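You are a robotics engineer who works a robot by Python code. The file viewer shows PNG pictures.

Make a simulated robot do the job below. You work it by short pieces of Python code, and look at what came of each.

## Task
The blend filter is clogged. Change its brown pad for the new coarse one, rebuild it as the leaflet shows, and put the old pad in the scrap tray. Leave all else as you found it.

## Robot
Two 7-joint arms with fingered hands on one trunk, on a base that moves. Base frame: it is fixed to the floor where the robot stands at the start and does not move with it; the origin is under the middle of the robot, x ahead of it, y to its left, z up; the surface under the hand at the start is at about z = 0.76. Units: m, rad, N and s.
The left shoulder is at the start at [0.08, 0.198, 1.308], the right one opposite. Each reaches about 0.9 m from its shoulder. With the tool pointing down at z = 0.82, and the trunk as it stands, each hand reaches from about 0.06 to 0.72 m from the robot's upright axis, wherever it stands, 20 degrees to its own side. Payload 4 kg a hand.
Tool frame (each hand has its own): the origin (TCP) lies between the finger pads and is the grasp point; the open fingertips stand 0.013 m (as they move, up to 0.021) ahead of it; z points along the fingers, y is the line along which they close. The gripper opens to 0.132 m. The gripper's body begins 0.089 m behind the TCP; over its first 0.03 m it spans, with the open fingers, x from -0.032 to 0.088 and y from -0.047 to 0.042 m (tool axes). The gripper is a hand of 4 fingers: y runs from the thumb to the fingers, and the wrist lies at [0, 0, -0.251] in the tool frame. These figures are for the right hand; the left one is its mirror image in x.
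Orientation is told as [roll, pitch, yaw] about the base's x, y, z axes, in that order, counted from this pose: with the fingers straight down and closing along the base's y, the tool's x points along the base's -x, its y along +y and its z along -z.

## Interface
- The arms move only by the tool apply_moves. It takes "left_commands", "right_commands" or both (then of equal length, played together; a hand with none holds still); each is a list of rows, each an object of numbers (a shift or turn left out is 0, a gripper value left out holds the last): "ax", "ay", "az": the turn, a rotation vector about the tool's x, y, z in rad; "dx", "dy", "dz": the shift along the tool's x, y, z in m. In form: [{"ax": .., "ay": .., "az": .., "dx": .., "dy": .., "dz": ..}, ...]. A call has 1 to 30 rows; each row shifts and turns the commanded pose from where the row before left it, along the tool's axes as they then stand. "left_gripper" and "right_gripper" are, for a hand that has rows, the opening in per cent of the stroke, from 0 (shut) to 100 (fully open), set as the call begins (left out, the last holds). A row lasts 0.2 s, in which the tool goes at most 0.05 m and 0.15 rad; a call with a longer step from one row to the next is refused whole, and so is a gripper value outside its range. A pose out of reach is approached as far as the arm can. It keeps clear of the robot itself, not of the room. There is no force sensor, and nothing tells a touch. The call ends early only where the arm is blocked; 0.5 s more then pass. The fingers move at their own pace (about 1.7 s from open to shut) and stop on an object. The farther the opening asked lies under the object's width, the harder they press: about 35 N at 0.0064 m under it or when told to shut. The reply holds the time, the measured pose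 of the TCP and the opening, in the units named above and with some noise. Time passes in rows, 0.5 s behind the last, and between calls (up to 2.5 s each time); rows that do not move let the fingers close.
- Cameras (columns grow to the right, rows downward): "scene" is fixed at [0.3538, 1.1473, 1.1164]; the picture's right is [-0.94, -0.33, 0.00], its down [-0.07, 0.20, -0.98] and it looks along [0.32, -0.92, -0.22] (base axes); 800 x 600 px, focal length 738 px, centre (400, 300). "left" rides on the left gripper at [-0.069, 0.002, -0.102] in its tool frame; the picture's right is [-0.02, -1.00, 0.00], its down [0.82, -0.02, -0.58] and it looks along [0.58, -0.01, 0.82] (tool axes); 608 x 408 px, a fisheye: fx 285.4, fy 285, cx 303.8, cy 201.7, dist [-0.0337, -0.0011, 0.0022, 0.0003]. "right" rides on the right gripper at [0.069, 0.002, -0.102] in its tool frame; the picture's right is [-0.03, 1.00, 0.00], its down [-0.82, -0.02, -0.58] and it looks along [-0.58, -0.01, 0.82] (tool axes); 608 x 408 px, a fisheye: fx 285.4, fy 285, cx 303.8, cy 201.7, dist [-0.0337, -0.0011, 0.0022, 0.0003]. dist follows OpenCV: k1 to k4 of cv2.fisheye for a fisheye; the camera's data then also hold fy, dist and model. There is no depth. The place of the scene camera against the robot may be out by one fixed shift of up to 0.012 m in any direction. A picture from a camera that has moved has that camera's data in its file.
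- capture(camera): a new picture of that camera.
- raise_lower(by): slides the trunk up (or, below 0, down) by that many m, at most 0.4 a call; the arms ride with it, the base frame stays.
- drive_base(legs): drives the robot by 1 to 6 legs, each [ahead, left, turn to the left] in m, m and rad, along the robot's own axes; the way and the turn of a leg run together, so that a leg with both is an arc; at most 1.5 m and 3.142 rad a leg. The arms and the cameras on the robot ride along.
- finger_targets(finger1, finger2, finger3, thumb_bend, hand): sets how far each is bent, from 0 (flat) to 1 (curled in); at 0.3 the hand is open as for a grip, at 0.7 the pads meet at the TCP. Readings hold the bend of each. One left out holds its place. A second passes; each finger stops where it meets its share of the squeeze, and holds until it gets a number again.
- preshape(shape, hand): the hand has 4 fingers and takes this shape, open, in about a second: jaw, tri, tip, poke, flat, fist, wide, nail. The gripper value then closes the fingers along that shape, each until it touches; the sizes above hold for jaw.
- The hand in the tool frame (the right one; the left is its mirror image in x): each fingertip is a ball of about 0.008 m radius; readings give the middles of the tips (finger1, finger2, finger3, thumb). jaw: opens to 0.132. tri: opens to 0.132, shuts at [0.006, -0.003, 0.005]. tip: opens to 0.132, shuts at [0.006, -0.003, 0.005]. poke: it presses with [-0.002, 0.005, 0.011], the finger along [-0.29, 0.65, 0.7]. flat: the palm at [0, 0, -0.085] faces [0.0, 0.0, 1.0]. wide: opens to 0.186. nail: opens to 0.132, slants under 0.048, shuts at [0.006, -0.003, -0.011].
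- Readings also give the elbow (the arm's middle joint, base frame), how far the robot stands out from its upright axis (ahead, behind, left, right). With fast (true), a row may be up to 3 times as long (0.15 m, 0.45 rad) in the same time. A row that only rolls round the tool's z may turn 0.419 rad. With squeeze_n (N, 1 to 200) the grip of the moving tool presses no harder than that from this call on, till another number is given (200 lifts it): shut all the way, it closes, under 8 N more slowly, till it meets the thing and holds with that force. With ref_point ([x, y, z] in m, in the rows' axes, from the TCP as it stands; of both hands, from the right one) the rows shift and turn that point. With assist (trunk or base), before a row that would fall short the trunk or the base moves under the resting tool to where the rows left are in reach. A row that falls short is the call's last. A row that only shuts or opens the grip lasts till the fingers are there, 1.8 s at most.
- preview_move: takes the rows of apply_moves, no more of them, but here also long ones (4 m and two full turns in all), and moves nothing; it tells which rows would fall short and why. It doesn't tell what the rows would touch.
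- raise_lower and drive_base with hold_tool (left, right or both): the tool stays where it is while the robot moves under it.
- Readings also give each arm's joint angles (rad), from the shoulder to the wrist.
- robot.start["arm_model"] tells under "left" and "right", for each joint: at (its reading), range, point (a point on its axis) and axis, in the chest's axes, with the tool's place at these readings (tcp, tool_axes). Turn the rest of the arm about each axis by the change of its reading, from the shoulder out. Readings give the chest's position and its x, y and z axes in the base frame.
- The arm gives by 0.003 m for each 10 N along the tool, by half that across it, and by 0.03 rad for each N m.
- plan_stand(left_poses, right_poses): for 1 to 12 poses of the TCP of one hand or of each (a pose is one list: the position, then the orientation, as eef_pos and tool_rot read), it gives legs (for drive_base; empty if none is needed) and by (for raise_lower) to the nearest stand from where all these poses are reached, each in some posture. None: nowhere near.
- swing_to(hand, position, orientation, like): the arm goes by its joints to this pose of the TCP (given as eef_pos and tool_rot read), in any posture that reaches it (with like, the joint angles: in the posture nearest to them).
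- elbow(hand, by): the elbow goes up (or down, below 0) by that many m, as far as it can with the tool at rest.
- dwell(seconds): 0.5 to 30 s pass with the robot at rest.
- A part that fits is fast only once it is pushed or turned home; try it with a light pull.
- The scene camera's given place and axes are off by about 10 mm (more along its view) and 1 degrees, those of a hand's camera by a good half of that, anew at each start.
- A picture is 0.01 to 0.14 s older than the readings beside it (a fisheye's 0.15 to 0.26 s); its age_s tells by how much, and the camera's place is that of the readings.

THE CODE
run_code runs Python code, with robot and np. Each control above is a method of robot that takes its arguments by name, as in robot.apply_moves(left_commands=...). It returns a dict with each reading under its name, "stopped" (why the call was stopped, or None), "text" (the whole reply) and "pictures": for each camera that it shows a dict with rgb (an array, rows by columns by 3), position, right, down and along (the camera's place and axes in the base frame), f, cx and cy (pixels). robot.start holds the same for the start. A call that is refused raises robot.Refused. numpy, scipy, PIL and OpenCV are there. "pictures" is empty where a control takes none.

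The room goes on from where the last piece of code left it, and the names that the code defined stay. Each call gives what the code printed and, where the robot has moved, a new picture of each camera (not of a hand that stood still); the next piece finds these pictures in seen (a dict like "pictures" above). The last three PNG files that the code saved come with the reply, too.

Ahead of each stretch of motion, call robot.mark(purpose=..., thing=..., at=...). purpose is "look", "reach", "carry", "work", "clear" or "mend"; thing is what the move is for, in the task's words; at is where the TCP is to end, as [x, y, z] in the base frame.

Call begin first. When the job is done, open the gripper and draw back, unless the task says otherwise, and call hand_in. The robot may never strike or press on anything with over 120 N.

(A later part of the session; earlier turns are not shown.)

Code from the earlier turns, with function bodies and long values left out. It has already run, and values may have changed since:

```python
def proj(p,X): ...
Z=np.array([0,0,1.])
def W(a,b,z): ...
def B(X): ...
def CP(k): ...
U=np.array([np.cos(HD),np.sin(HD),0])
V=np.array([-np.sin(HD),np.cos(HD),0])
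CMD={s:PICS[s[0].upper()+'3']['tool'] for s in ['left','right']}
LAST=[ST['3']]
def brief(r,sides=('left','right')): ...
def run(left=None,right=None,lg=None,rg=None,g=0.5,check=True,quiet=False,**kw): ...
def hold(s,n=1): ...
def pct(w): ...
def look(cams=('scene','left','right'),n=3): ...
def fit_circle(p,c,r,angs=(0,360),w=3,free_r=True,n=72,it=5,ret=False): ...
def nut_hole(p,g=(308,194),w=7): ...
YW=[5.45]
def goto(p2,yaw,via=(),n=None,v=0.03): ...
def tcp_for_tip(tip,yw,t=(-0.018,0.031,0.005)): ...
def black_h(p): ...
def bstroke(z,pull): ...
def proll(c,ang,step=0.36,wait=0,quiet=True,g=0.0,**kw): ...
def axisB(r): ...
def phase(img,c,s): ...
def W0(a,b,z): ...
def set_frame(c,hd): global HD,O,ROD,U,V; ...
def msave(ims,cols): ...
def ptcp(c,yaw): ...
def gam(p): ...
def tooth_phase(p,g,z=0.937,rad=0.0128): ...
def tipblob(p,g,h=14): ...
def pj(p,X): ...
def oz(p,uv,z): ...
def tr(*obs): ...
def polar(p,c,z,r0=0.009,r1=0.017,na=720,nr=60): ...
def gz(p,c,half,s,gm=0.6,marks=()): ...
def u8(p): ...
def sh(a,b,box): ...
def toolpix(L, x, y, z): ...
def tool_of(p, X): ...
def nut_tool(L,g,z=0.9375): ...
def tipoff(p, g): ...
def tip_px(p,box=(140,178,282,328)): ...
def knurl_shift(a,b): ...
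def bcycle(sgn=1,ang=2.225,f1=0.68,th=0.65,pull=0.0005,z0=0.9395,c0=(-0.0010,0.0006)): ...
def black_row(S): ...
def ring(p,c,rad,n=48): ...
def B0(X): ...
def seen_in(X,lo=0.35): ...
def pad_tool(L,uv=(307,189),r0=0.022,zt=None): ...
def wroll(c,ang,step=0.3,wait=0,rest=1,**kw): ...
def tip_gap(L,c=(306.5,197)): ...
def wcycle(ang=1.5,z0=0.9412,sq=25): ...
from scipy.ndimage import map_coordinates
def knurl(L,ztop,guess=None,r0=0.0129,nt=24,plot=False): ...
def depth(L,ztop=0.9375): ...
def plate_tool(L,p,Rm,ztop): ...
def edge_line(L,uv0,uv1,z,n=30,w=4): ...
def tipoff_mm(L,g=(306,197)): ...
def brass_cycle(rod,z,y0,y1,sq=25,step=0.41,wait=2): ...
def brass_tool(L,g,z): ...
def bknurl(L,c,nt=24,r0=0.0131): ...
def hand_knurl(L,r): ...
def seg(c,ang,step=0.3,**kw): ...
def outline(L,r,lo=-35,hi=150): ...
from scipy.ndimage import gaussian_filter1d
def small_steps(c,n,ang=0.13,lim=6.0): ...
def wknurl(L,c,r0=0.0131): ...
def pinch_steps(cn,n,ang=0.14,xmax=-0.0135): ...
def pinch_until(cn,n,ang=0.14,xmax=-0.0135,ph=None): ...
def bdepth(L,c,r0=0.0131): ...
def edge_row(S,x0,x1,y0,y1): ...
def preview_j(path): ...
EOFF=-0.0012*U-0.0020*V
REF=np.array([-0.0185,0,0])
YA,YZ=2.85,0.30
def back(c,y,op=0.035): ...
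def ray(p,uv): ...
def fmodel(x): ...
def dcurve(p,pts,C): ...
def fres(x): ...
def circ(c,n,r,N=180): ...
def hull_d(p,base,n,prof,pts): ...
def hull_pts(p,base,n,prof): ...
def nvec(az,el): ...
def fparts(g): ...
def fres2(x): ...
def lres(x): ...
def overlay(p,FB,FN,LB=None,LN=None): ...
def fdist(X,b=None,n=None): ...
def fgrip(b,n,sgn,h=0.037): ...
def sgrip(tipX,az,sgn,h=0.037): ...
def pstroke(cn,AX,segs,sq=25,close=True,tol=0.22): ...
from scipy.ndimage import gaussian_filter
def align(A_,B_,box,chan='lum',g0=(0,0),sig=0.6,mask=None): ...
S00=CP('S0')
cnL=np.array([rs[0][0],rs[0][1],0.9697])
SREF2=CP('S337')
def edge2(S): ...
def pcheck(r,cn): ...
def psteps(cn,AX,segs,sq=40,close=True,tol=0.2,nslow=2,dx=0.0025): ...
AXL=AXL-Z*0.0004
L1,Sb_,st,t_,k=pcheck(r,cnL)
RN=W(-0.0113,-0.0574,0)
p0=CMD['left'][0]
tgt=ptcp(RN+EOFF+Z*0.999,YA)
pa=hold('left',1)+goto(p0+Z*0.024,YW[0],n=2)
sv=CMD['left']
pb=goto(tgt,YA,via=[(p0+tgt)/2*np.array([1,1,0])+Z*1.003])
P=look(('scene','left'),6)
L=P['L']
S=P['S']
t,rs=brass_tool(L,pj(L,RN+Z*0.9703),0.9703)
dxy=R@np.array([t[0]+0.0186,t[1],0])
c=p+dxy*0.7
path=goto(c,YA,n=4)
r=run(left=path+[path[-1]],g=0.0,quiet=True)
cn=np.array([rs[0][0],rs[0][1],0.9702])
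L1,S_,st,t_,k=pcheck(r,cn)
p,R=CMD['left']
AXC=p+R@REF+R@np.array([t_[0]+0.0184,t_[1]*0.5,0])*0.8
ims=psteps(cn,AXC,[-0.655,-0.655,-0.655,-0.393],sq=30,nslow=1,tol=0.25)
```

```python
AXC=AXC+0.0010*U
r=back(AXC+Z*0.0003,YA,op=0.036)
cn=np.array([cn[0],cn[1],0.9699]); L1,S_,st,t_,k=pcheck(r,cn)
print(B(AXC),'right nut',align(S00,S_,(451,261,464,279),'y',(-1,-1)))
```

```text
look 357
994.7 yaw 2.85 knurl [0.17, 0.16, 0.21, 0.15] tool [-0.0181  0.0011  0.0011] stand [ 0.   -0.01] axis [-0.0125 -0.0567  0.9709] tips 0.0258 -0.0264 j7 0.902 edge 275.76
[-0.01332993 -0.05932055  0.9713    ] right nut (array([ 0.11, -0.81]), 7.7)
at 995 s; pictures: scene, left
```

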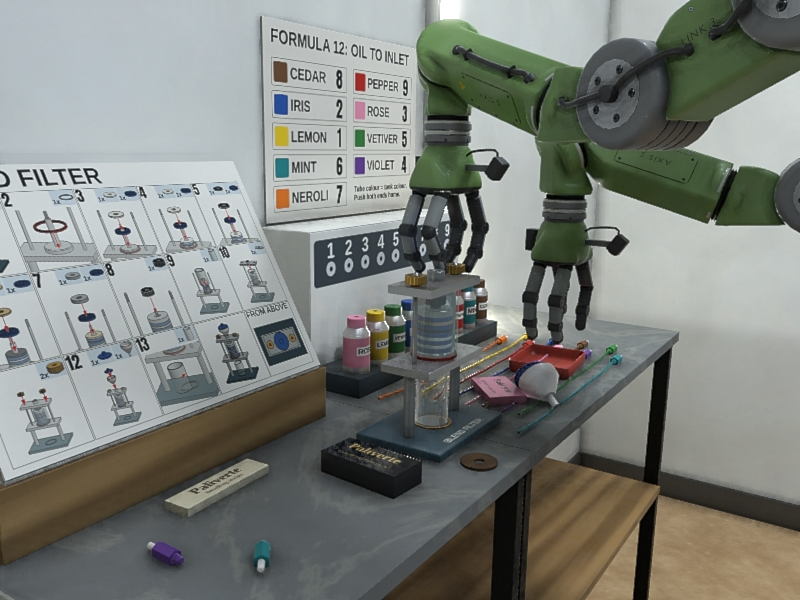

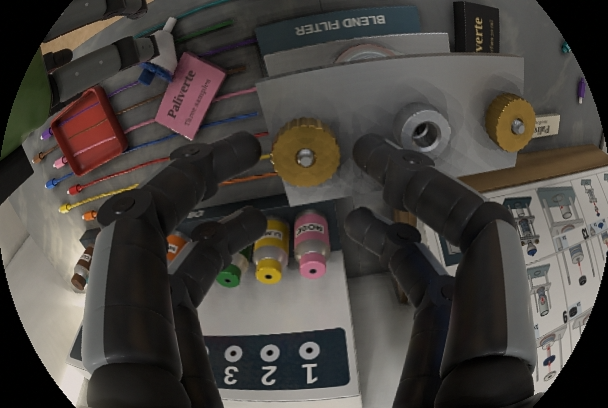

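```python
ims=psteps(cn,AXC+Z*0.0003+0.0004*U-0.0004*V,[-0.655,-0.393,-0.393]+[-0.145]*7,sq=40,nslow=2,tol=0.2)
AXC=CMD['left'][0]+CMD['left'][1]@REF
msave(ims,6)
```

```text
look 358
996.1 yaw 2.85 knurl [1.0, 0.27, 0.98, 0.16] tool [-0.0179  0.      0.0012] stand [ 0.   -0.01] axis [-0.0124 -0.059   0.9715] tips 0.0171 -0.0171 j7 0.904 edge 275.44
look 359
997.6 yaw 2.19 knurl [0.32, 0.08, 0.9, 0.1] tool [-0.022   0.0002  0.0047] stand [10.91  1.16] axis [-0.0097 -0.0599  0.9748] tips 0.004 -0.0011 j7 0.302 edge 277.21
   lag in teeth [np.float64(-0.18), np.float64(0.42)] of 2.5
stop
at 998 s; pictures: scene, left, p247.png
```

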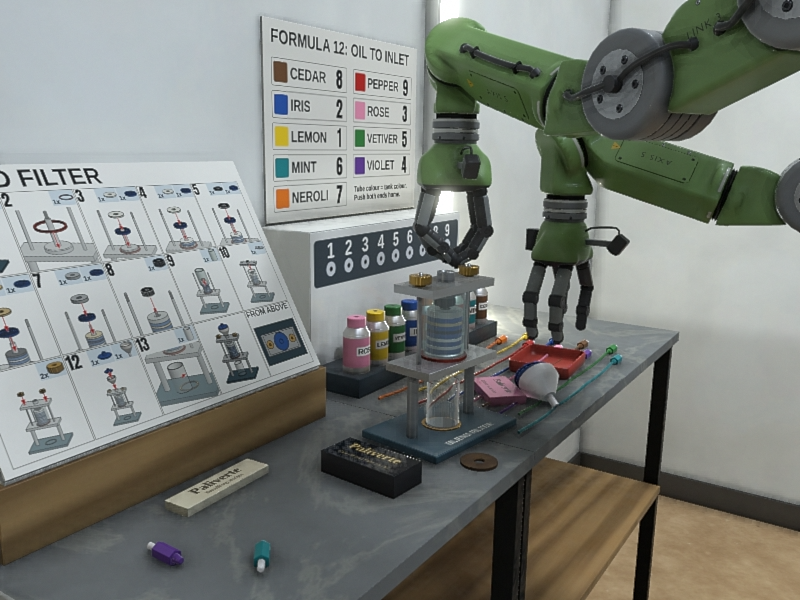

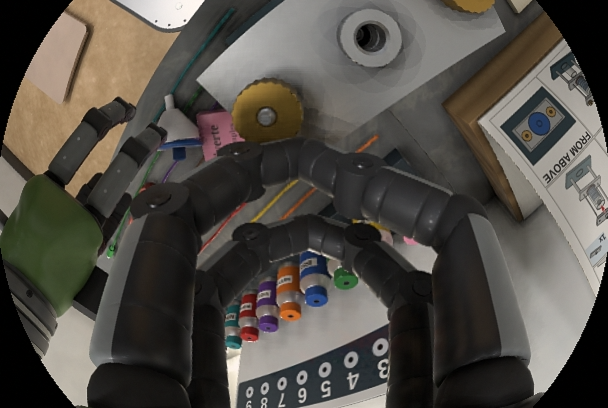

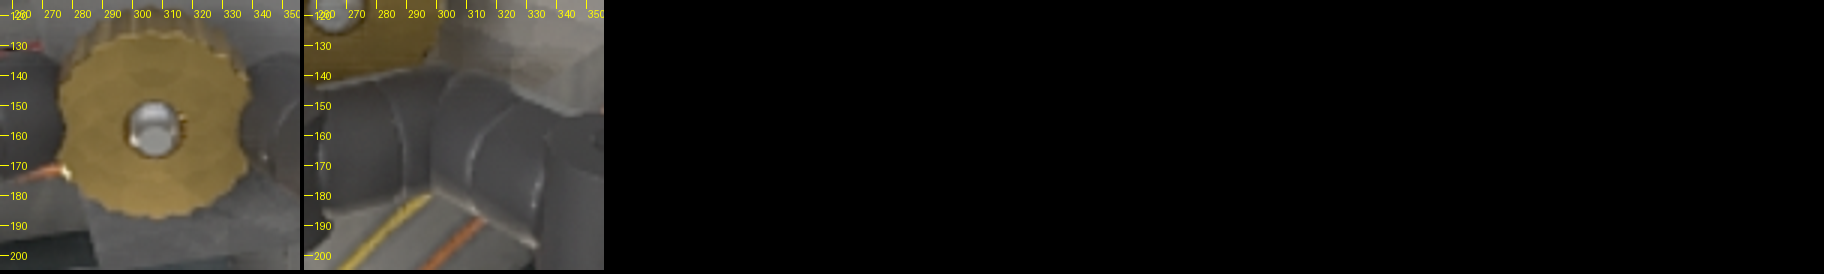

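```python
brief(LAST[0],['left'])
p0=CMD['left'][0]; LN_=W(-0.011,0.040,0); tgt=ptcp(LN_+EOFF+Z*1.000,4.9)
robot.mark(purpose="reach", thing="first brass nut", at=[float(v) for v in ptcp(LN_+Z*0.972,4.9)])
r=run(left=goto(p0+Z*0.027+0.004*CMD['left'][1][:,0],YW[0],n=3),g=0.0,quiet=True)
pb=goto(tgt,4.9,via=[(p0+tgt)/2*np.array([1,1,0])+Z*1.004])
r=run(left=pb+[pb[-1]]*2,lg=pct(0.037),g=0.0)
P=look(('scene','left'),8); L=P['L']; S=P['S']
msave([gz(S,(445,277),(45,22),20,0.7),gz(S00,(436,275),(45,22),20,0.7)],1)
```

```text
t 997.6 stopped None
left B [ 0.0011 -0.0749  0.9749] err [ 0.0032 -0.0002  0.0033] tilt [-0.006  0.004] yaw 2.195 roterr [-0.001 -0.007  0.001] w 0.0141 j [-0.459, 0.171, 0.799, 0.885, 2.267, 2.344, 0.302]
   tips [[-0.0175, 0.004, -0.0002], [0.0179, 0.0025, -0.001], [0.0179, -0.0028, -0.0013], [-0.0182, -0.0011, -0.003]] [0.73, 0.74, 0.74, 0.68]
t 1003.5 stopped None
left B [-0.0141  0.0568  0.9996] err [ 0.0015  0.0006 -0.0004] tilt [0.003 0.   ] yaw -1.381 roterr [ 0.    -0.003  0.002] w 0.0364 j [-0.209, -0.099, 0.934, 1.187, 1.983, 2.712, 2.471]
   tips [[-0.0181, 0.0265, 0.0048], [0.0187, 0.0262, 0.0046], [0.0177, -0.0259, 0.0046], [-0.0172, -0.0258, 0.0056]] [0.59, 0.59, 0.59, 0.59]
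look 360
at 1004 s; pictures: scene, left, p248.png
```

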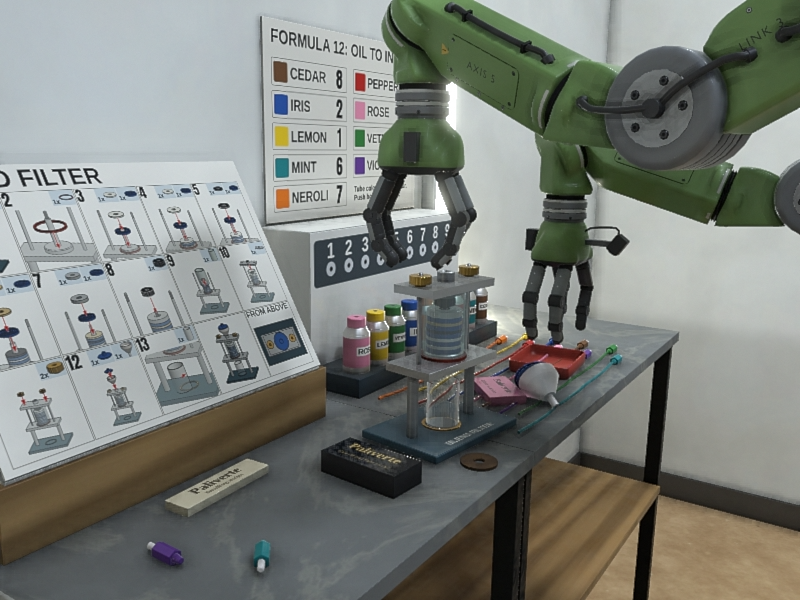

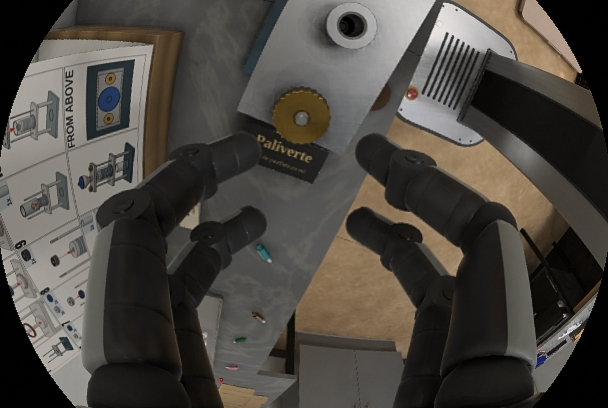

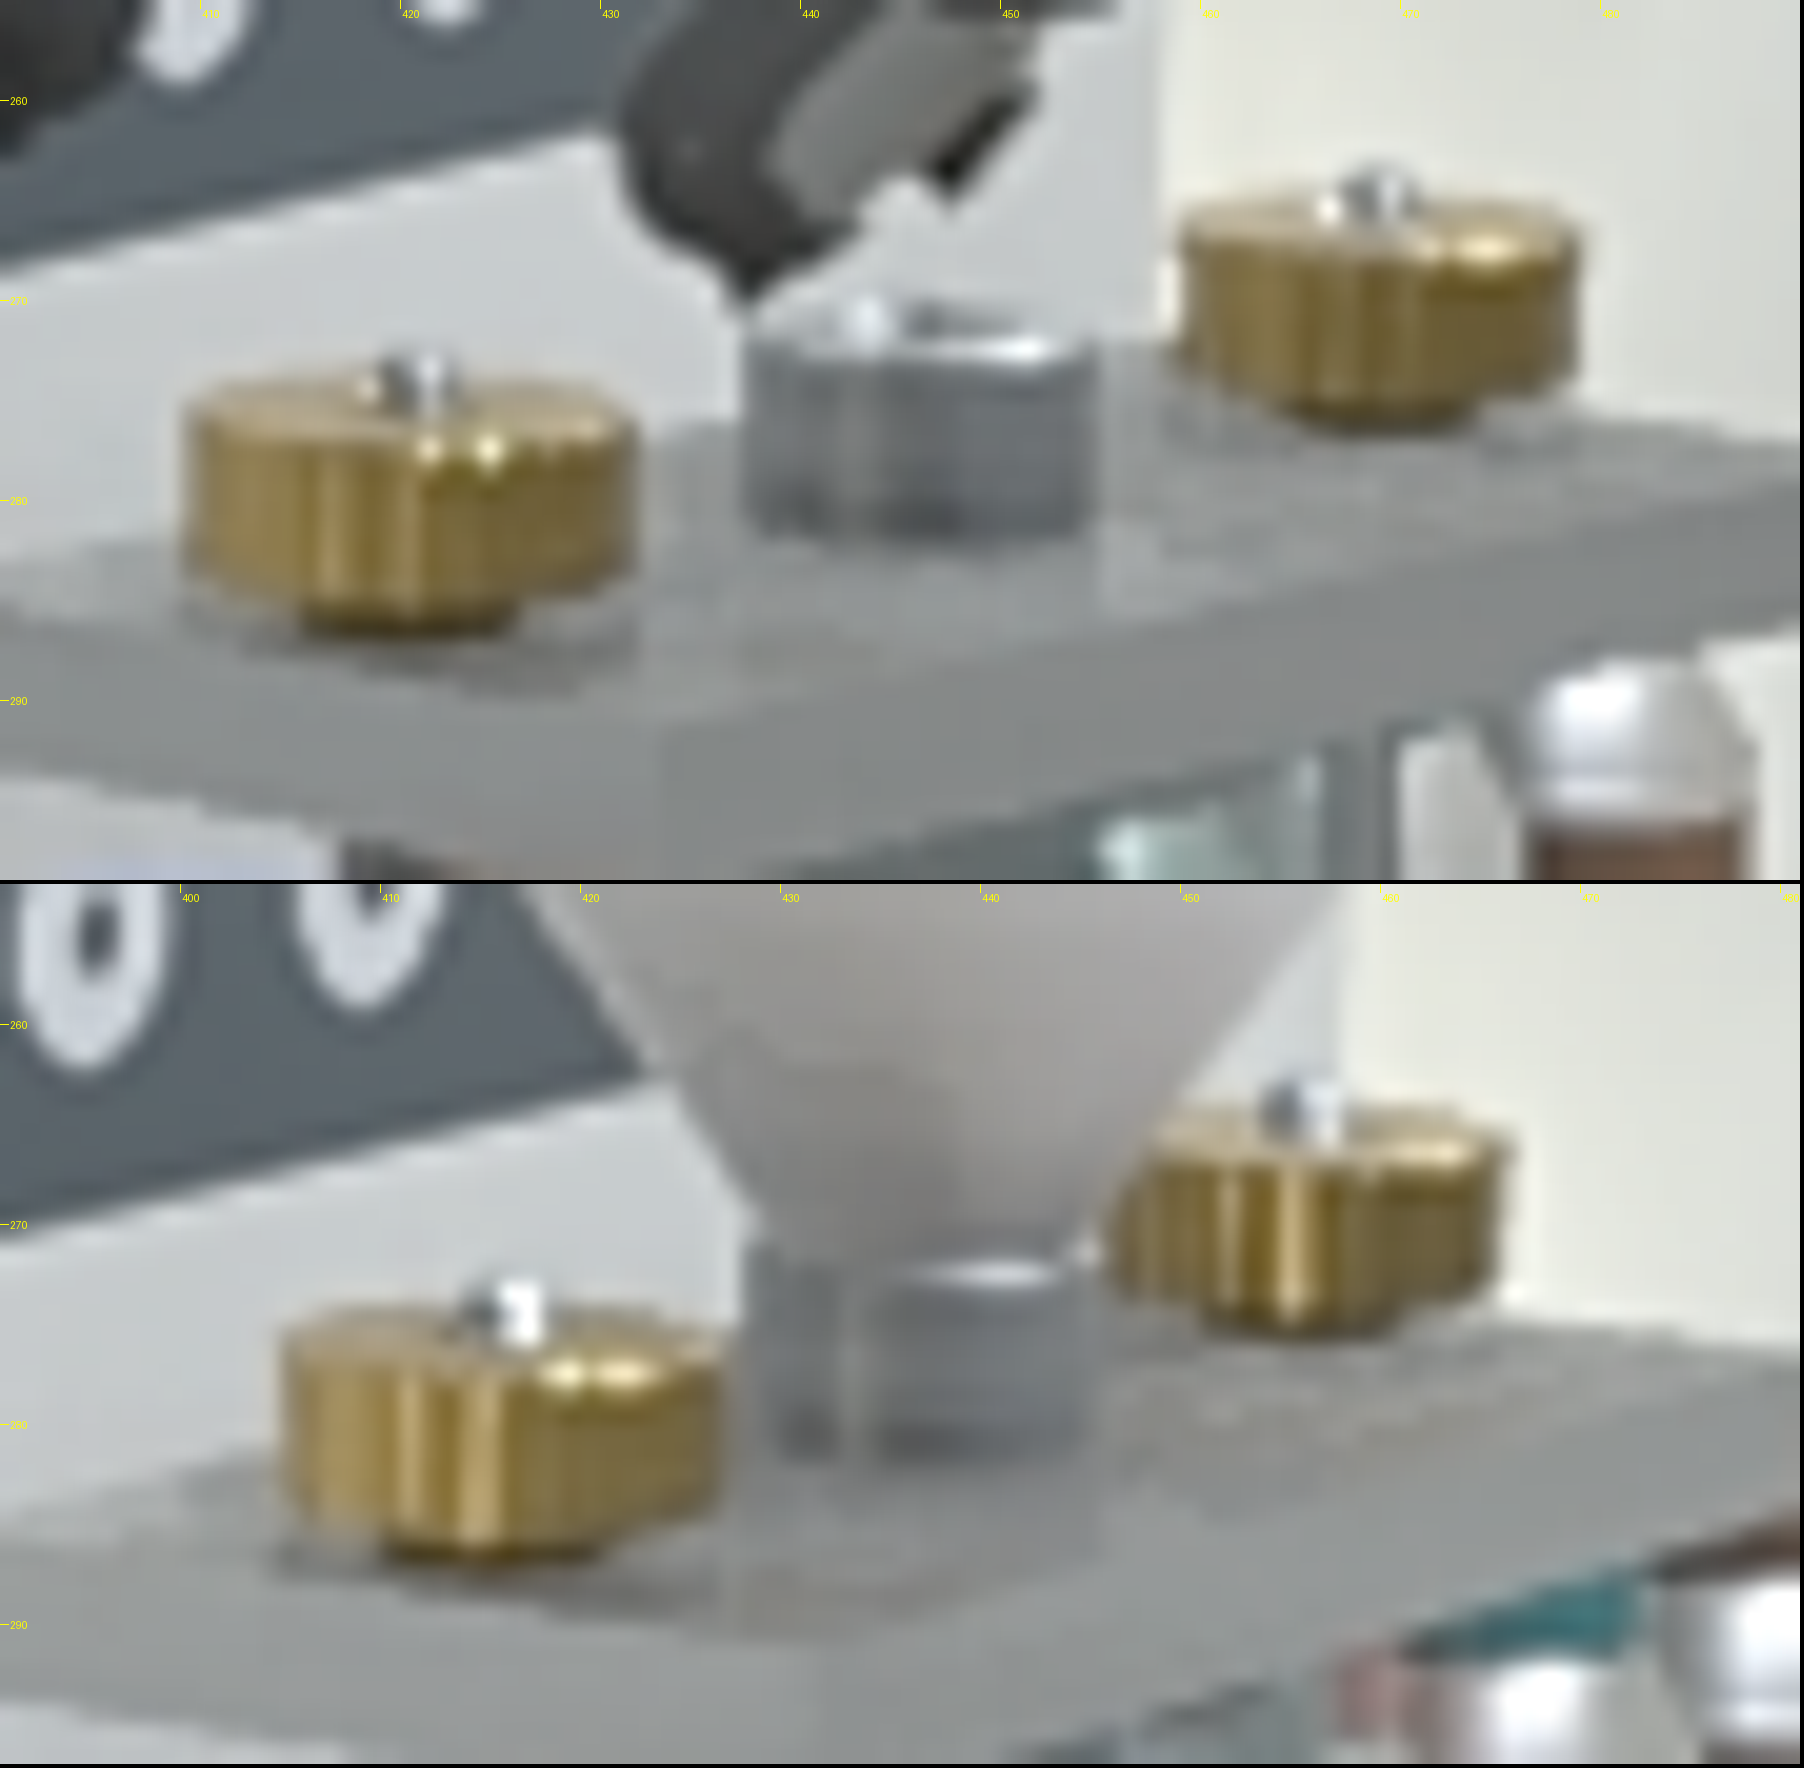

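```python
SREF2=S
cS=fit_circle(L,oz(L,(351,25),0.972),0.011,w=4); print('socket',B(cS[0]).round(4),cS[1:])
t,rs=brass_tool(L,(302,116),0.9698); print(t.round(4),B(rs[0]).round(4),rs[1:])
p,R=CMD['left']; dxy=R@np.array([t[0]+0.0182,t[1],0]); c=p+dxy; c[2]=0.9710
path=goto(c,4.9,n=4)
r=run(left=path+[path[-1]],g=0.0,quiet=True)
cnL=np.array([rs[0][0],rs[0][1],0.9698]); L1,S_,st,t_,k=pcheck(r,cnL)
```

```text
socket [-0.02  -0.013  0.972] (np.float64(0.01055946693029996), 0.16222515783013158)
[-0.0245  0.003   0.0299] [-0.0082  0.0344  0.9698] (np.float64(0.013323543298823005), 0.35653025563337243)
look 361
1004.6 yaw 4.9 knurl [0.6, 0.28, 0.56, 0.16] tool [-0.0187 -0.0005  0.0023] stand [-0.    0.01] axis [-0.0055  0.0354  0.9727] tips 0.0265 -0.0267 j7 2.576 edge 276.85
at 1005 s; pictures: scene, left
```

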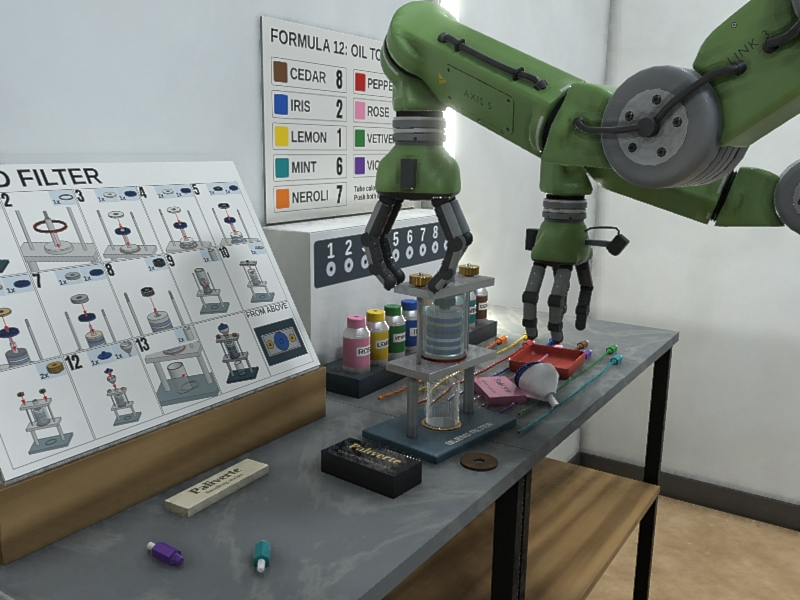

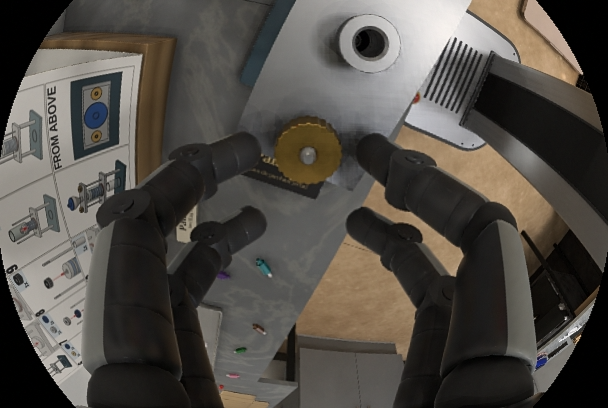

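```python
p,R=CMD['left']; AXL=p+R@REF
robot.mark(purpose="work", thing="first brass nut", at=[float(v) for v in ptcp(AXL,4.0)])
def snug(cn,AX,n,ang=0.11,sq=40,close=True,xlo=-0.0205,xhi=-0.0150):
    ims=[]; tot=0
    if close:
        p,R=CMD['left']; r=run(left=[(AX-R@REF,R)]*4,lg=pct(0.011),squeeze_n=sq,g=0.0,quiet=True)
    else: r=LAST[0]
    L0,S_,st,t0_,k=pcheck(r,cn); ims.append(gz(L0,(306,160),(50,45),3,0.7)); ph=(k[0],k[2]); lags=[]
    for i in range(n):
        r=proll(AX,-ang,step=0.148)
        L1,S_,st,t_,k=pcheck(r,cn); ims.append(gz(L1,(306,160),(50,45),3,0.7))
        lag=[float(round((((k[j]-ph[i_])+ang/0.2618)+0.3)%1-0.3,2)) for i_,j in ((0,0),(1,2))]; ph=(k[0],k[2]); lags.append(lag[1]); print('   lag',lag,'of',round(ang/0.2618,2))
        if np.abs(st).max()>0.2 or not(xlo<t_[0]<xhi) or (len(lags)>1 and lags[-1]+lags[-2]>0.42 and lags[-1]>0.12): print('stop'); break
    return ims
ims=snug(cnL,AXL-Z*0.0003,10)
msave(ims,6)
```

```text
look 362
1005.8 yaw 4.9 knurl [0.79, 0.01, 0.28, 0.04] tool [-0.0192 -0.0003  0.0008] stand [-0.    0.01] axis [-0.0076  0.0338  0.9708] tips 0.0169 -0.0171 j7 2.581 edge 276.82
look 363
1006.4 yaw 4.79 knurl [0.05, 0.05, 1.0, 0.03] tool [-0.019  -0.0005  0.0013] stand [-0.    0.01] axis [-0.0076  0.0338  0.9714] tips 0.0169 -0.0171 j7 2.482 edge 276.95
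   lag [0.68, 0.14] of 0.42
look 364
1007.0 yaw 4.68 knurl [0.5, 0.05, 0.53, 0.02] tool [-0.0181  0.0006  0.0004] stand [0.   0.01] axis [-0.0077  0.0341  0.9702] tips 0.0169 -0.0171 j7 2.381 edge 276.92
   lag [-0.13, -0.05] of 0.42
look 365
1007.6 yaw 4.57 knurl [0.1, 0.09, 0.22, 0.01] tool [-0.0179  0.0002  0.0009] stand [-0.    0.01] axis [-0.0073  0.0334  0.9708] tips 0.0169 -0.0171 j7 2.278 edge 276.78
   lag [0.02, 0.11] of 0.42
look 366
1008.1 yaw 4.46 knurl [0.13, 0.19, 0.12, 0.14] tool [-0.0164  0.0002  0.0004] stand [-0.    0.01] axis [-0.0074  0.0331  0.9703] tips 0.0169 -0.0171 j7 2.178 edge 276.9
   lag [0.45, 0.32] of 0.42
stop
at 1008 s; pictures: scene, left, p249.png
```

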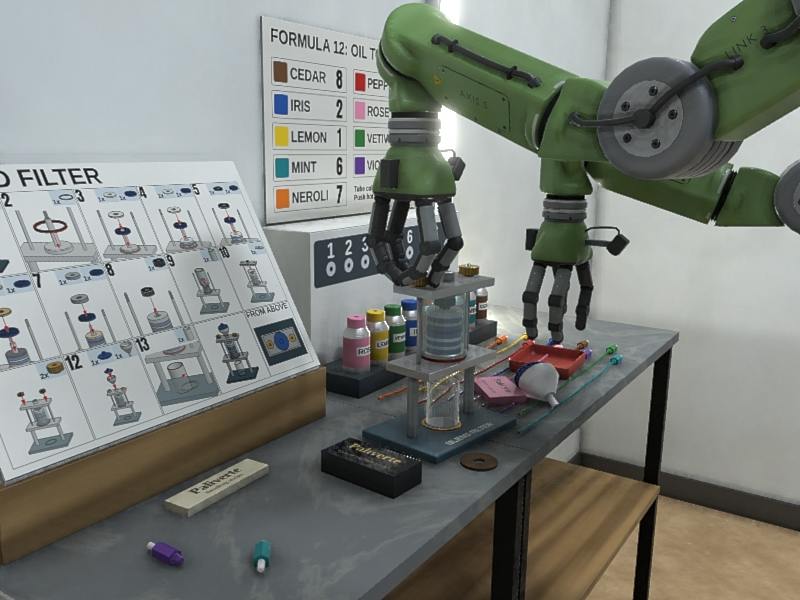

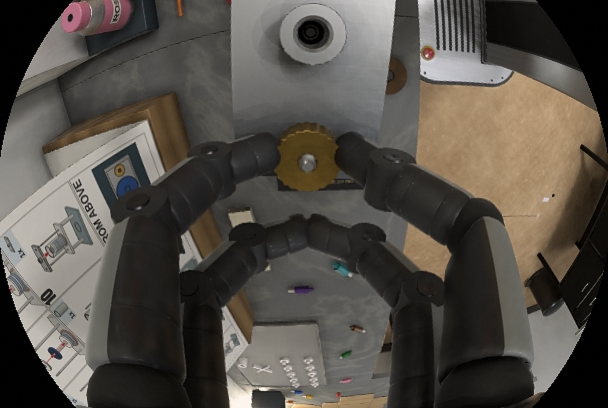

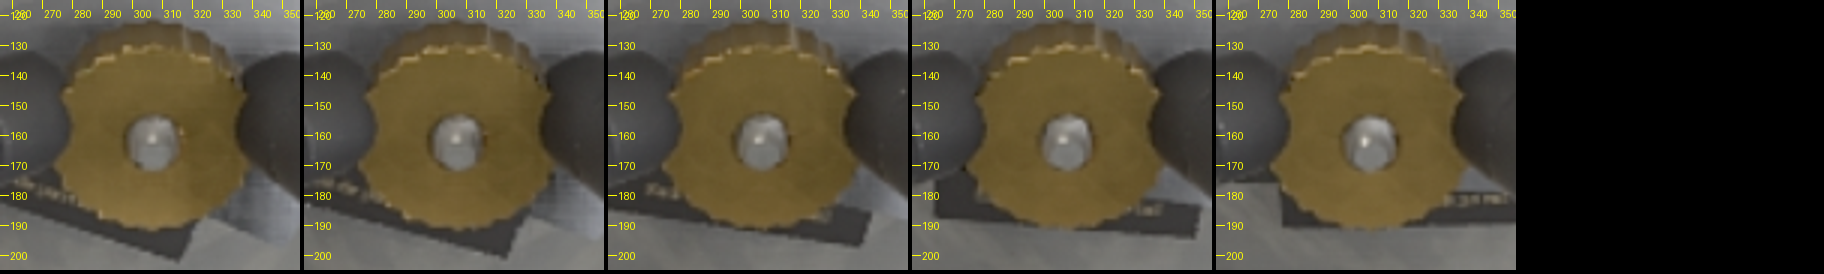

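```python
def nutc(L,g=(307,160),z=0.9698):
    # centre from the chroma mask's far half and the hole
    h=nut_hole(L,g)[0]; return h
def inhand(L,g=(307,161)):
    rgb=np.asarray(L['rgb'],float); h=nutc(L,g); out=[]
    ch=gaussian_filter(rgb[...,0]-rgb[...,2],0.4); lum=gaussian_filter(rgb.mean(2),0.4)
    p=np.array(L['position']); z=p[2]-0.1035; c=oz(L,h,z); d=p-c; a0=np.arctan2(d@V,d@U)
    for img,off,half in ((ch,np.pi,58),(lum,0.0,52)):
        t=np.radians(np.arange(-half,half,1.0)); D=np.cos(t+a0+off)[:,None]*U+np.sin(t+a0+off)[:,None]*V
        prof=np.mean([map_coordinates(img,proj(L,c+D*q)[:,::-1].T-0.5,order=3) for q in np.linspace(0.0122,0.0140,10)],0)
        v=prof-gaussian_filter1d(prof,8); v=np.clip(v,-2*v.std(),2*v.std()); f=(v*np.hanning(len(t))*np.exp(-1j*24*t)).sum()/len(t)*4
        out+=[round(float((-np.angle(f)/(2*np.pi))%1),2),round(float(abs(f)),1)]
    return h.round(1),out
for i in range(361,367): print(i,inhand(CP('L%d'%i)))
for i in range(339,344): print(i,inhand(CP('L%d'%i),(305,157)))
msave([gz(CP('L%d'%i),(307,160),(36,42),5,0.6) for i in range(362,367)],5)
```

```text
361 (array([308. , 155.5]), [0.86, 4.9, 0.68, 2.8])
362 (array([306.8, 162.8]), [0.92, 3.4, 0.52, 1.0])
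363 (array([306.8, 162.5]), [1.0, 3.0, 0.44, 3.0])
364 (array([307. , 162.5]), [1.0, 3.1, 0.39, 2.8])
365 (array([307.5, 162.5]), [0.94, 2.8, 0.45, 0.4])
366 (array([307.5, 163. ]), [0.93, 3.2, 0.4, 0.9])
339 (array([306. , 156.8]), [0.73, 3.2, 0.89, 1.3])
340 (array([305.8, 157.5]), [0.71, 3.5, 0.37, 2.4])
341 (array([306.2, 157.2]), [0.69, 2.9, 0.34, 2.3])
342 (array([306. , 157.5]), [0.68, 3.2, 0.32, 2.3])
343 (array([306.5, 157.5]), [0.61, 3.3, 0.26, 3.5])
at 1008 s; pictures: p250.png
```

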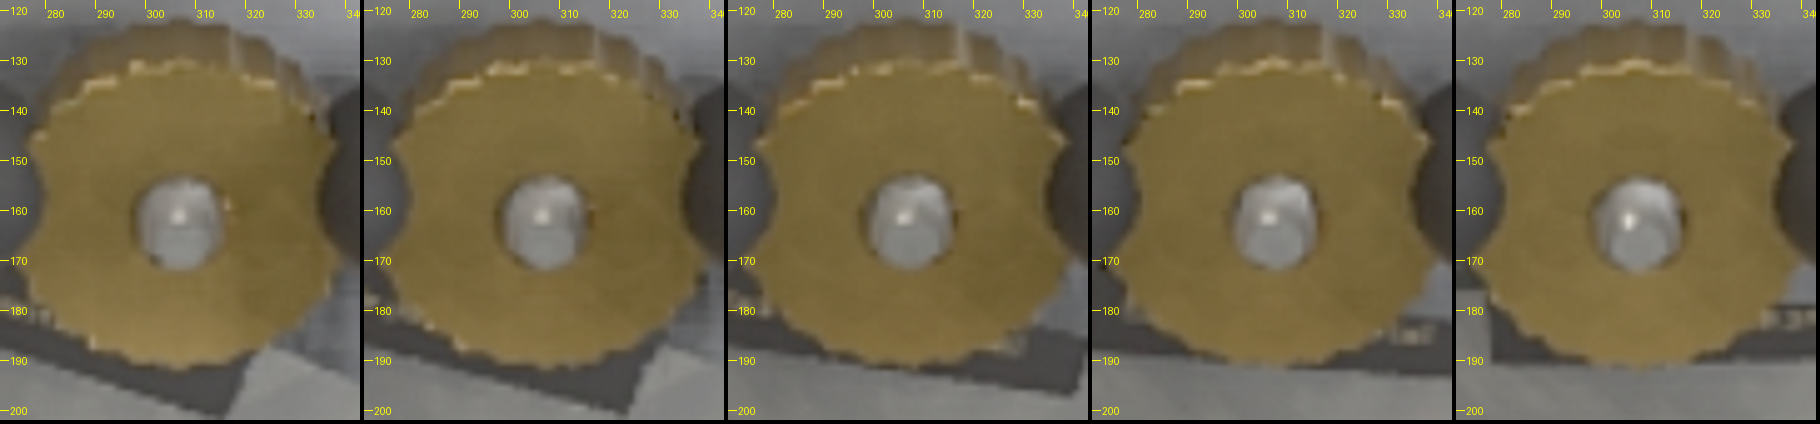

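```python
def snug2(AX,n,ang=0.11,ymin=3.45,g=(307,161)):
    h0,o=inhand(look(('left',),4)['L'],g); ph=o[0]; lags=[]; ims=[]
    for i in range(n):
        if YW[0]-ang<ymin: print('end of stroke'); break
        r=proll(AX,-ang,step=0.148); P=look(('scene','left'),4); st=sh(SREF2,P['S'],(375,355,470,445))
        h,o=inhand(P['L'],g); lag=round((o[0]-ph+0.35)%1-0.35,2); ph=o[0]; lags.append(lag); ims.append(gz(P['L'],(307,160),(36,42),4,0.6))
        print(r['t'],round(YW[0],2),h,o,'lag',lag,'stand',st,axisB(r),r['left_fingertips'][0][1],r['left_fingertips'][3][1],round(edge_row(P['S'],481,490,271,281),2))
        if np.abs(st).max()>0.2 or abs(h[1]-h0[1])>2.4 or lag>0.3 or sum(lags[-2:])>0.36: print('stop'); break
    return ims
AXL=CMD['left'][0]+CMD['left'][1]@REF
ims=snug2(AXL,9)
msave(ims,5)
```

```text
look 367
look 368
1008.7 4.35 [308.2 163.5] [0.92, 3.7, 0.39, 2.9] lag -0.01 stand [-0.01  0.01] [-0.0079  0.0338  0.9706] 0.0169 -0.0171 276.9
look 369
1009.3 4.24 [308.5 163.5] [0.93, 4.0, 0.41, 2.4] lag 0.01 stand [-0.01  0.01] [-0.0079  0.0323  0.9718] 0.0169 -0.0171 276.97
look 370
1010.1 4.13 [308.5 163.5] [0.87, 3.5, 0.4, 0.9] lag -0.06 stand [-0.01  0.01] [-0.0091  0.0322  0.9715] 0.0169 -0.0171 276.94
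look 371
1010.8 4.02 [309.  163.5] [0.85, 3.5, 0.51, 1.9] lag -0.02 stand [-0.02  0.01] [-0.0095  0.034   0.9704] 0.0169 -0.0171 276.94
look 372
1011.5 3.91 [308.8 163.5] [0.84, 3.6, 0.51, 0.3] lag -0.01 stand [-0.01  0.01] [-0.0097  0.034   0.9705] 0.0169 -0.0171 276.95
look 373
1012.2 3.8 [308.5 163.5] [0.89, 4.2, 0.38, 0.3] lag 0.05 stand [-0.01  0.01] [-0.0094  0.0334  0.9701] 0.0169 -0.0171 276.93
look 374
1012.9 3.69 [308.5 163.5] [0.91, 4.7, 0.44, 0.6] lag 0.02 stand [-0.01  0.01] [-0.0091  0.034   0.9712] 0.0169 -0.0171 276.9
look 375
1013.7 3.58 [308.8 163.5] [0.83, 4.4, 0.34, 0.8] lag -0.08 stand [-0.01  0.01] [-0.0093  0.0346  0.9711] 0.0169 -0.0171 276.88
look 376
1014.4 3.47 [308.8 163.5] [0.83, 5.5, 0.56, 2.1] lag 0.0 stand [-0.02 -0.05] [-0.0092  0.0347  0.9702] 0.0169 -0.0171 276.94
at 1014 s; pictures: scene, left, p251.png
```

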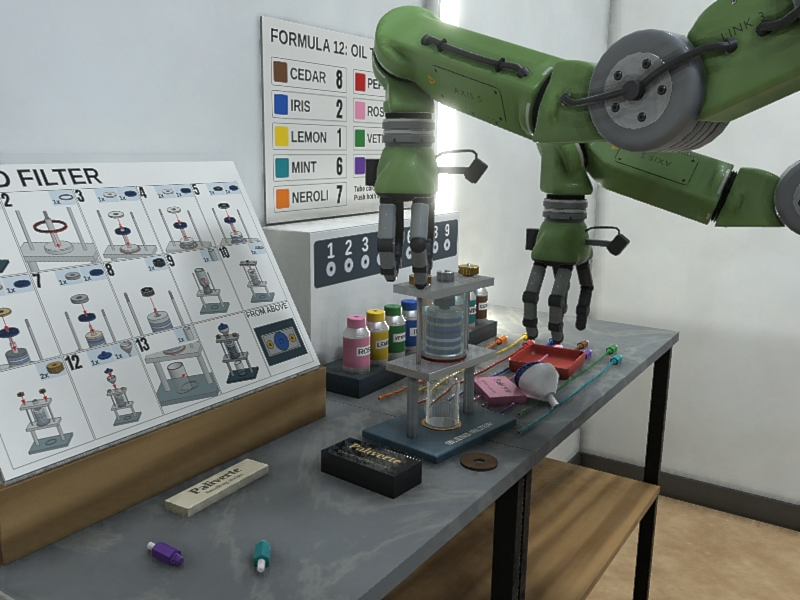

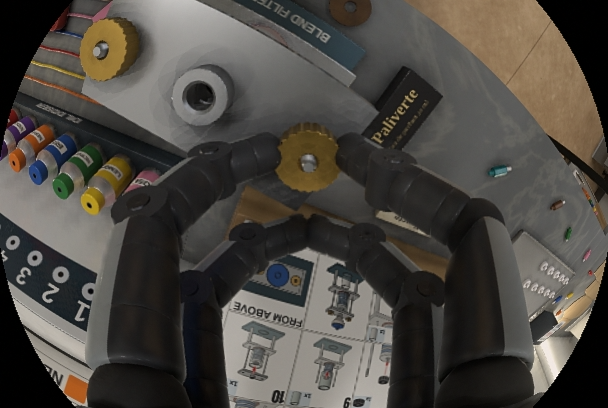

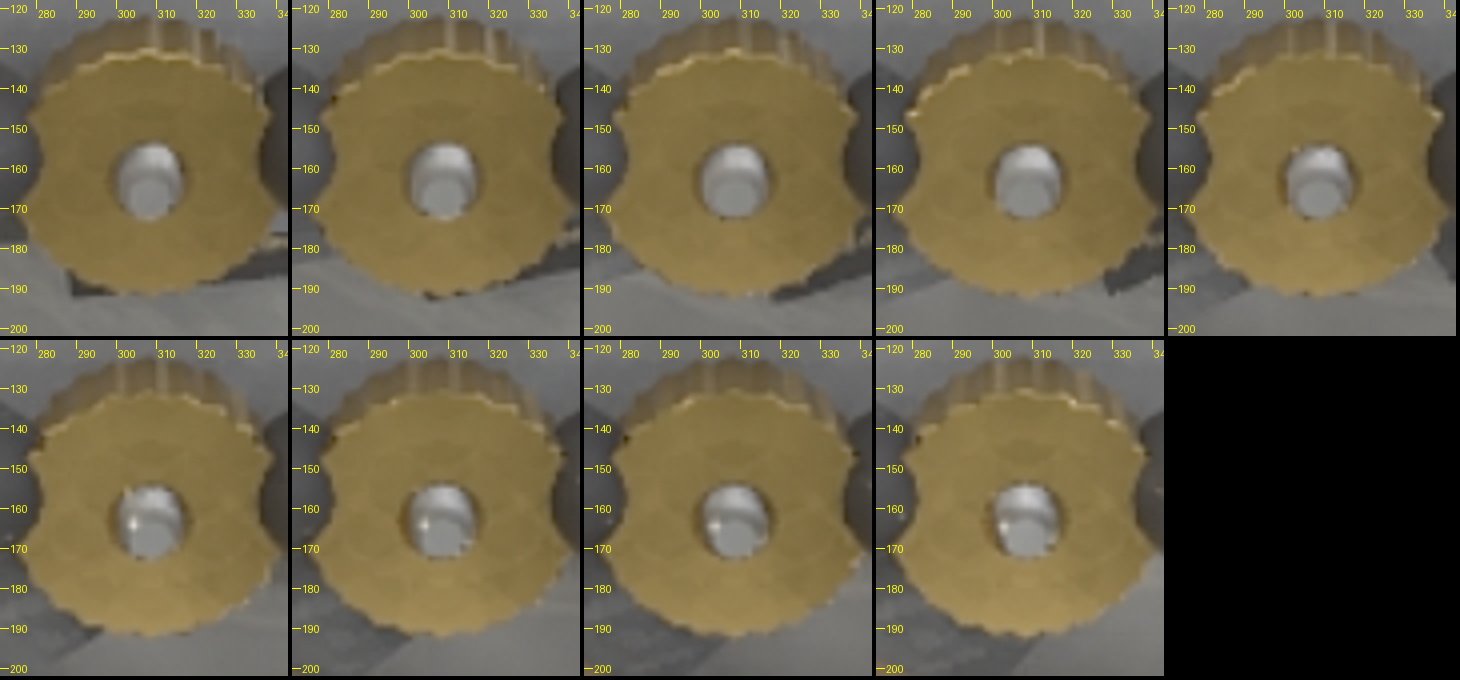

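```python
d_=cS[0]-cnL; d_[2]=0; d_/=np.linalg.norm(d_); RN=cS[0]+d_*0.0485; RN[2]=0; print(B(RN))
YA=2.3; p0=CMD['left'][0]; tgt=ptcp(RN+EOFF+Z*0.999,YA)
robot.mark(purpose="reach", thing="second brass nut", at=[float(v) for v in ptcp(RN+Z*0.971,YA)])
pa=hold('left',1)+goto(p0+Z*0.024,YW[0],n=2); sv=CMD['left']; CMD['left']=pa[-1]
pb=goto(tgt,YA,via=[(p0+tgt)/2*np.array([1,1,0])+Z*1.003]); CMD['left']=sv
r=run(left=pa+pb+[pb[-1]]*2,lg=pct(0.036),g=0.0)
P=look(('scene','left'),8); L=P['L']; S=P['S']
print(sh(SREF2,S,(375,355,470,445)))
t,rs=brass_tool(L,pj(L,RN+Z*0.9699),0.9699); print(t.round(4),B(rs[0]).round(4),rs[1:])
print('left nut',align(SREF2,S,(407,271,434,290),'y'),'right nut',align(SREF2,S,(457,262,481,279),'y'),'near',align(SREF2,S,(390,281,404,298)),'far',align(SREF2,S,(481,273,498,281)))
```

```text
[-0.03179338 -0.06009783  0.        ]
t 1018.2 stopped None
left B [-0.0195 -0.0749  0.9991] err [0.0011 0.001  0.0001] tilt [-0.002 -0.001] yaw 2.296 roterr [ 0.002 -0.001 -0.004] w 0.0374 j [-0.482, 0.019, 1.148, 0.681, 2.272, 2.34, 0.429]
   tips [[-0.0184, 0.0277, 0.0046], [0.0184, 0.0258, 0.0046], [0.0187, -0.0266, 0.0047], [-0.018, -0.0259, 0.0055]] [0.59, 0.59, 0.59, 0.58]
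look 377
[-0.01  0.01]
[-0.0213 -0.0024  0.029 ] [-0.031  -0.0572  0.9699] (np.float64(0.013159957601534922), 0.3969560480977581)
left nut (array([0.  , 0.22]), 4.9) right nut (array([-0.01,  0.05]), 1.2) near (array([-0.34,  0.2 ]), 3.0) far (array([-0.  , -0.12]), 3.8)
at 1018 s; pictures: scene, left
```

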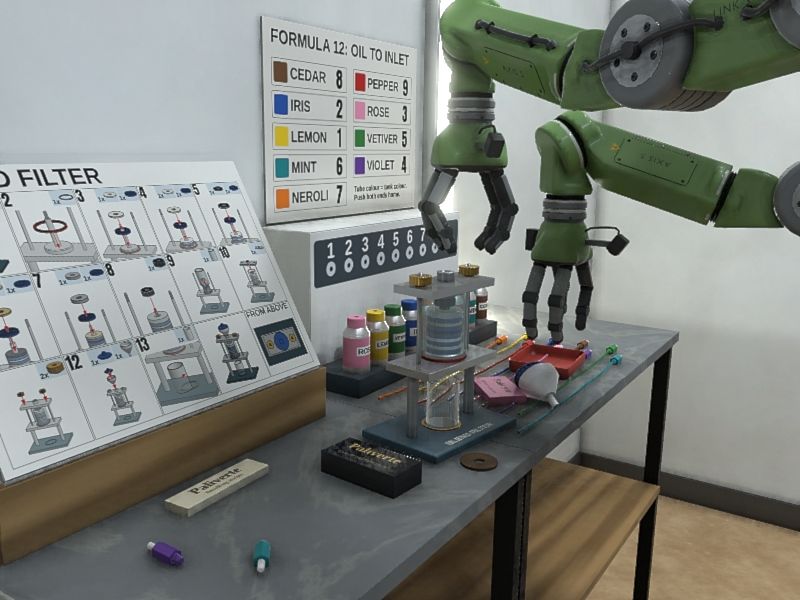

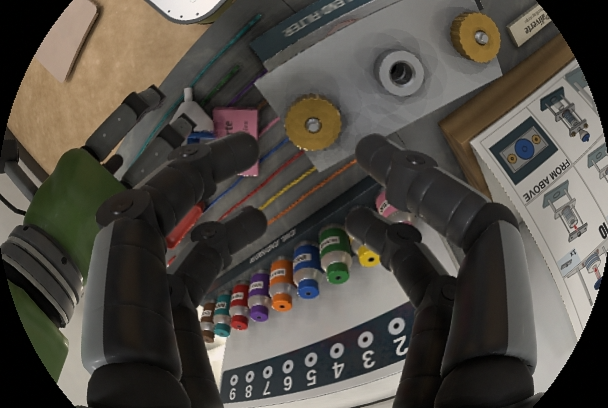

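```python
p,R=CMD['left']; dxy=R@np.array([t[0]+0.0172,t[1],0]); c=p+dxy*0.85; c[2]=0.9703
path=goto(c,YA,n=4)
r=run(left=path+[path[-1]],g=0.0,quiet=True)
cn=np.array([rs[0][0],rs[0][1],0.9699]); L1,S_,st,t_,k=pcheck(r,cn); print(inhand(L1))
```

```text
look 378
1019.7 yaw 2.3 knurl [0.1, 0.27, 0.06, 0.17] tool [-0.0163 -0.0005  0.0024] stand [-0.01  0.02] axis [-0.0324 -0.0569  0.9723] tips 0.0277 -0.0259 j7 0.478 edge 277.47
(array([309.8, 160.5]), [0.02, 4.3, 0.15, 1.6])
at 1020 s; pictures: scene, left
```

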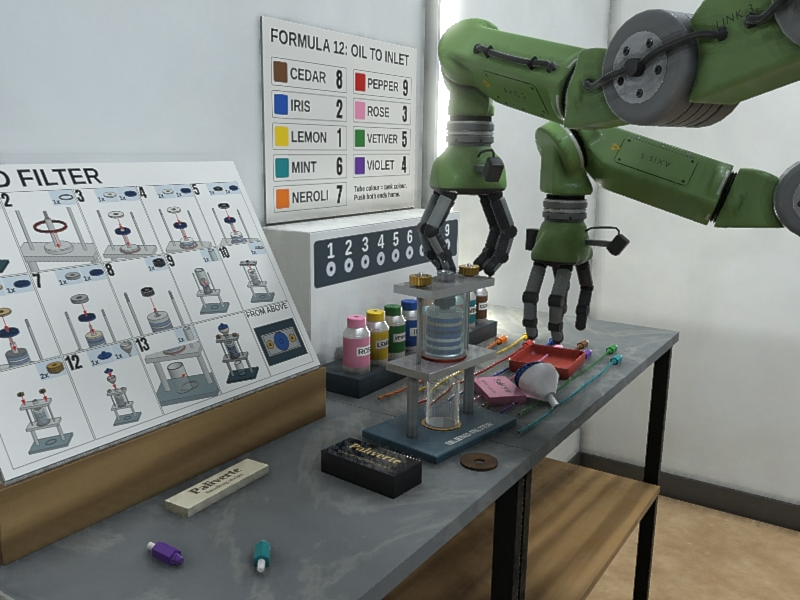

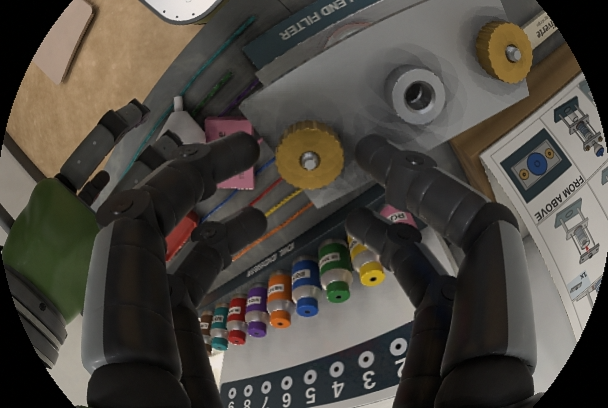

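```python
p,R=CMD['left']; AXC=p+R@REF-Z*0.0005+R[:,0]*0.0006
robot.mark(purpose="work", thing="second brass nut", at=[float(v) for v in ptcp(AXC,1.0)])
r=run(left=[(AXC-R@REF,R)]*4,lg=pct(0.011),squeeze_n=40,g=0.0,quiet=True)
print(axisB(r),r['left_fingertips'],inhand(look(('left',),4)['L']))
ims=snug2(AXC,10,ymin=0.1)
msave(ims,5)
```

```text
look 379
[-0.0305 -0.0592  0.9707] [[-0.018, 0.0187, 0.0054], [0.0178, 0.0043, -0.0011], [0.0176, -0.0047, -0.0007], [-0.0186, -0.0176, 0.0037]] (array([307.5, 154.2]), [0.84, 3.2, 0.21, 2.8])
look 380
look 381
1021.7 2.19 [306. 154.] [0.05, 2.1, 0.96, 0.2] lag 0.22 stand [ 0.58 -0.04] [-0.0311 -0.0608  0.9699] 0.0136 -0.0127 277.56
stop
at 1022 s; pictures: scene, left, p252.png
```

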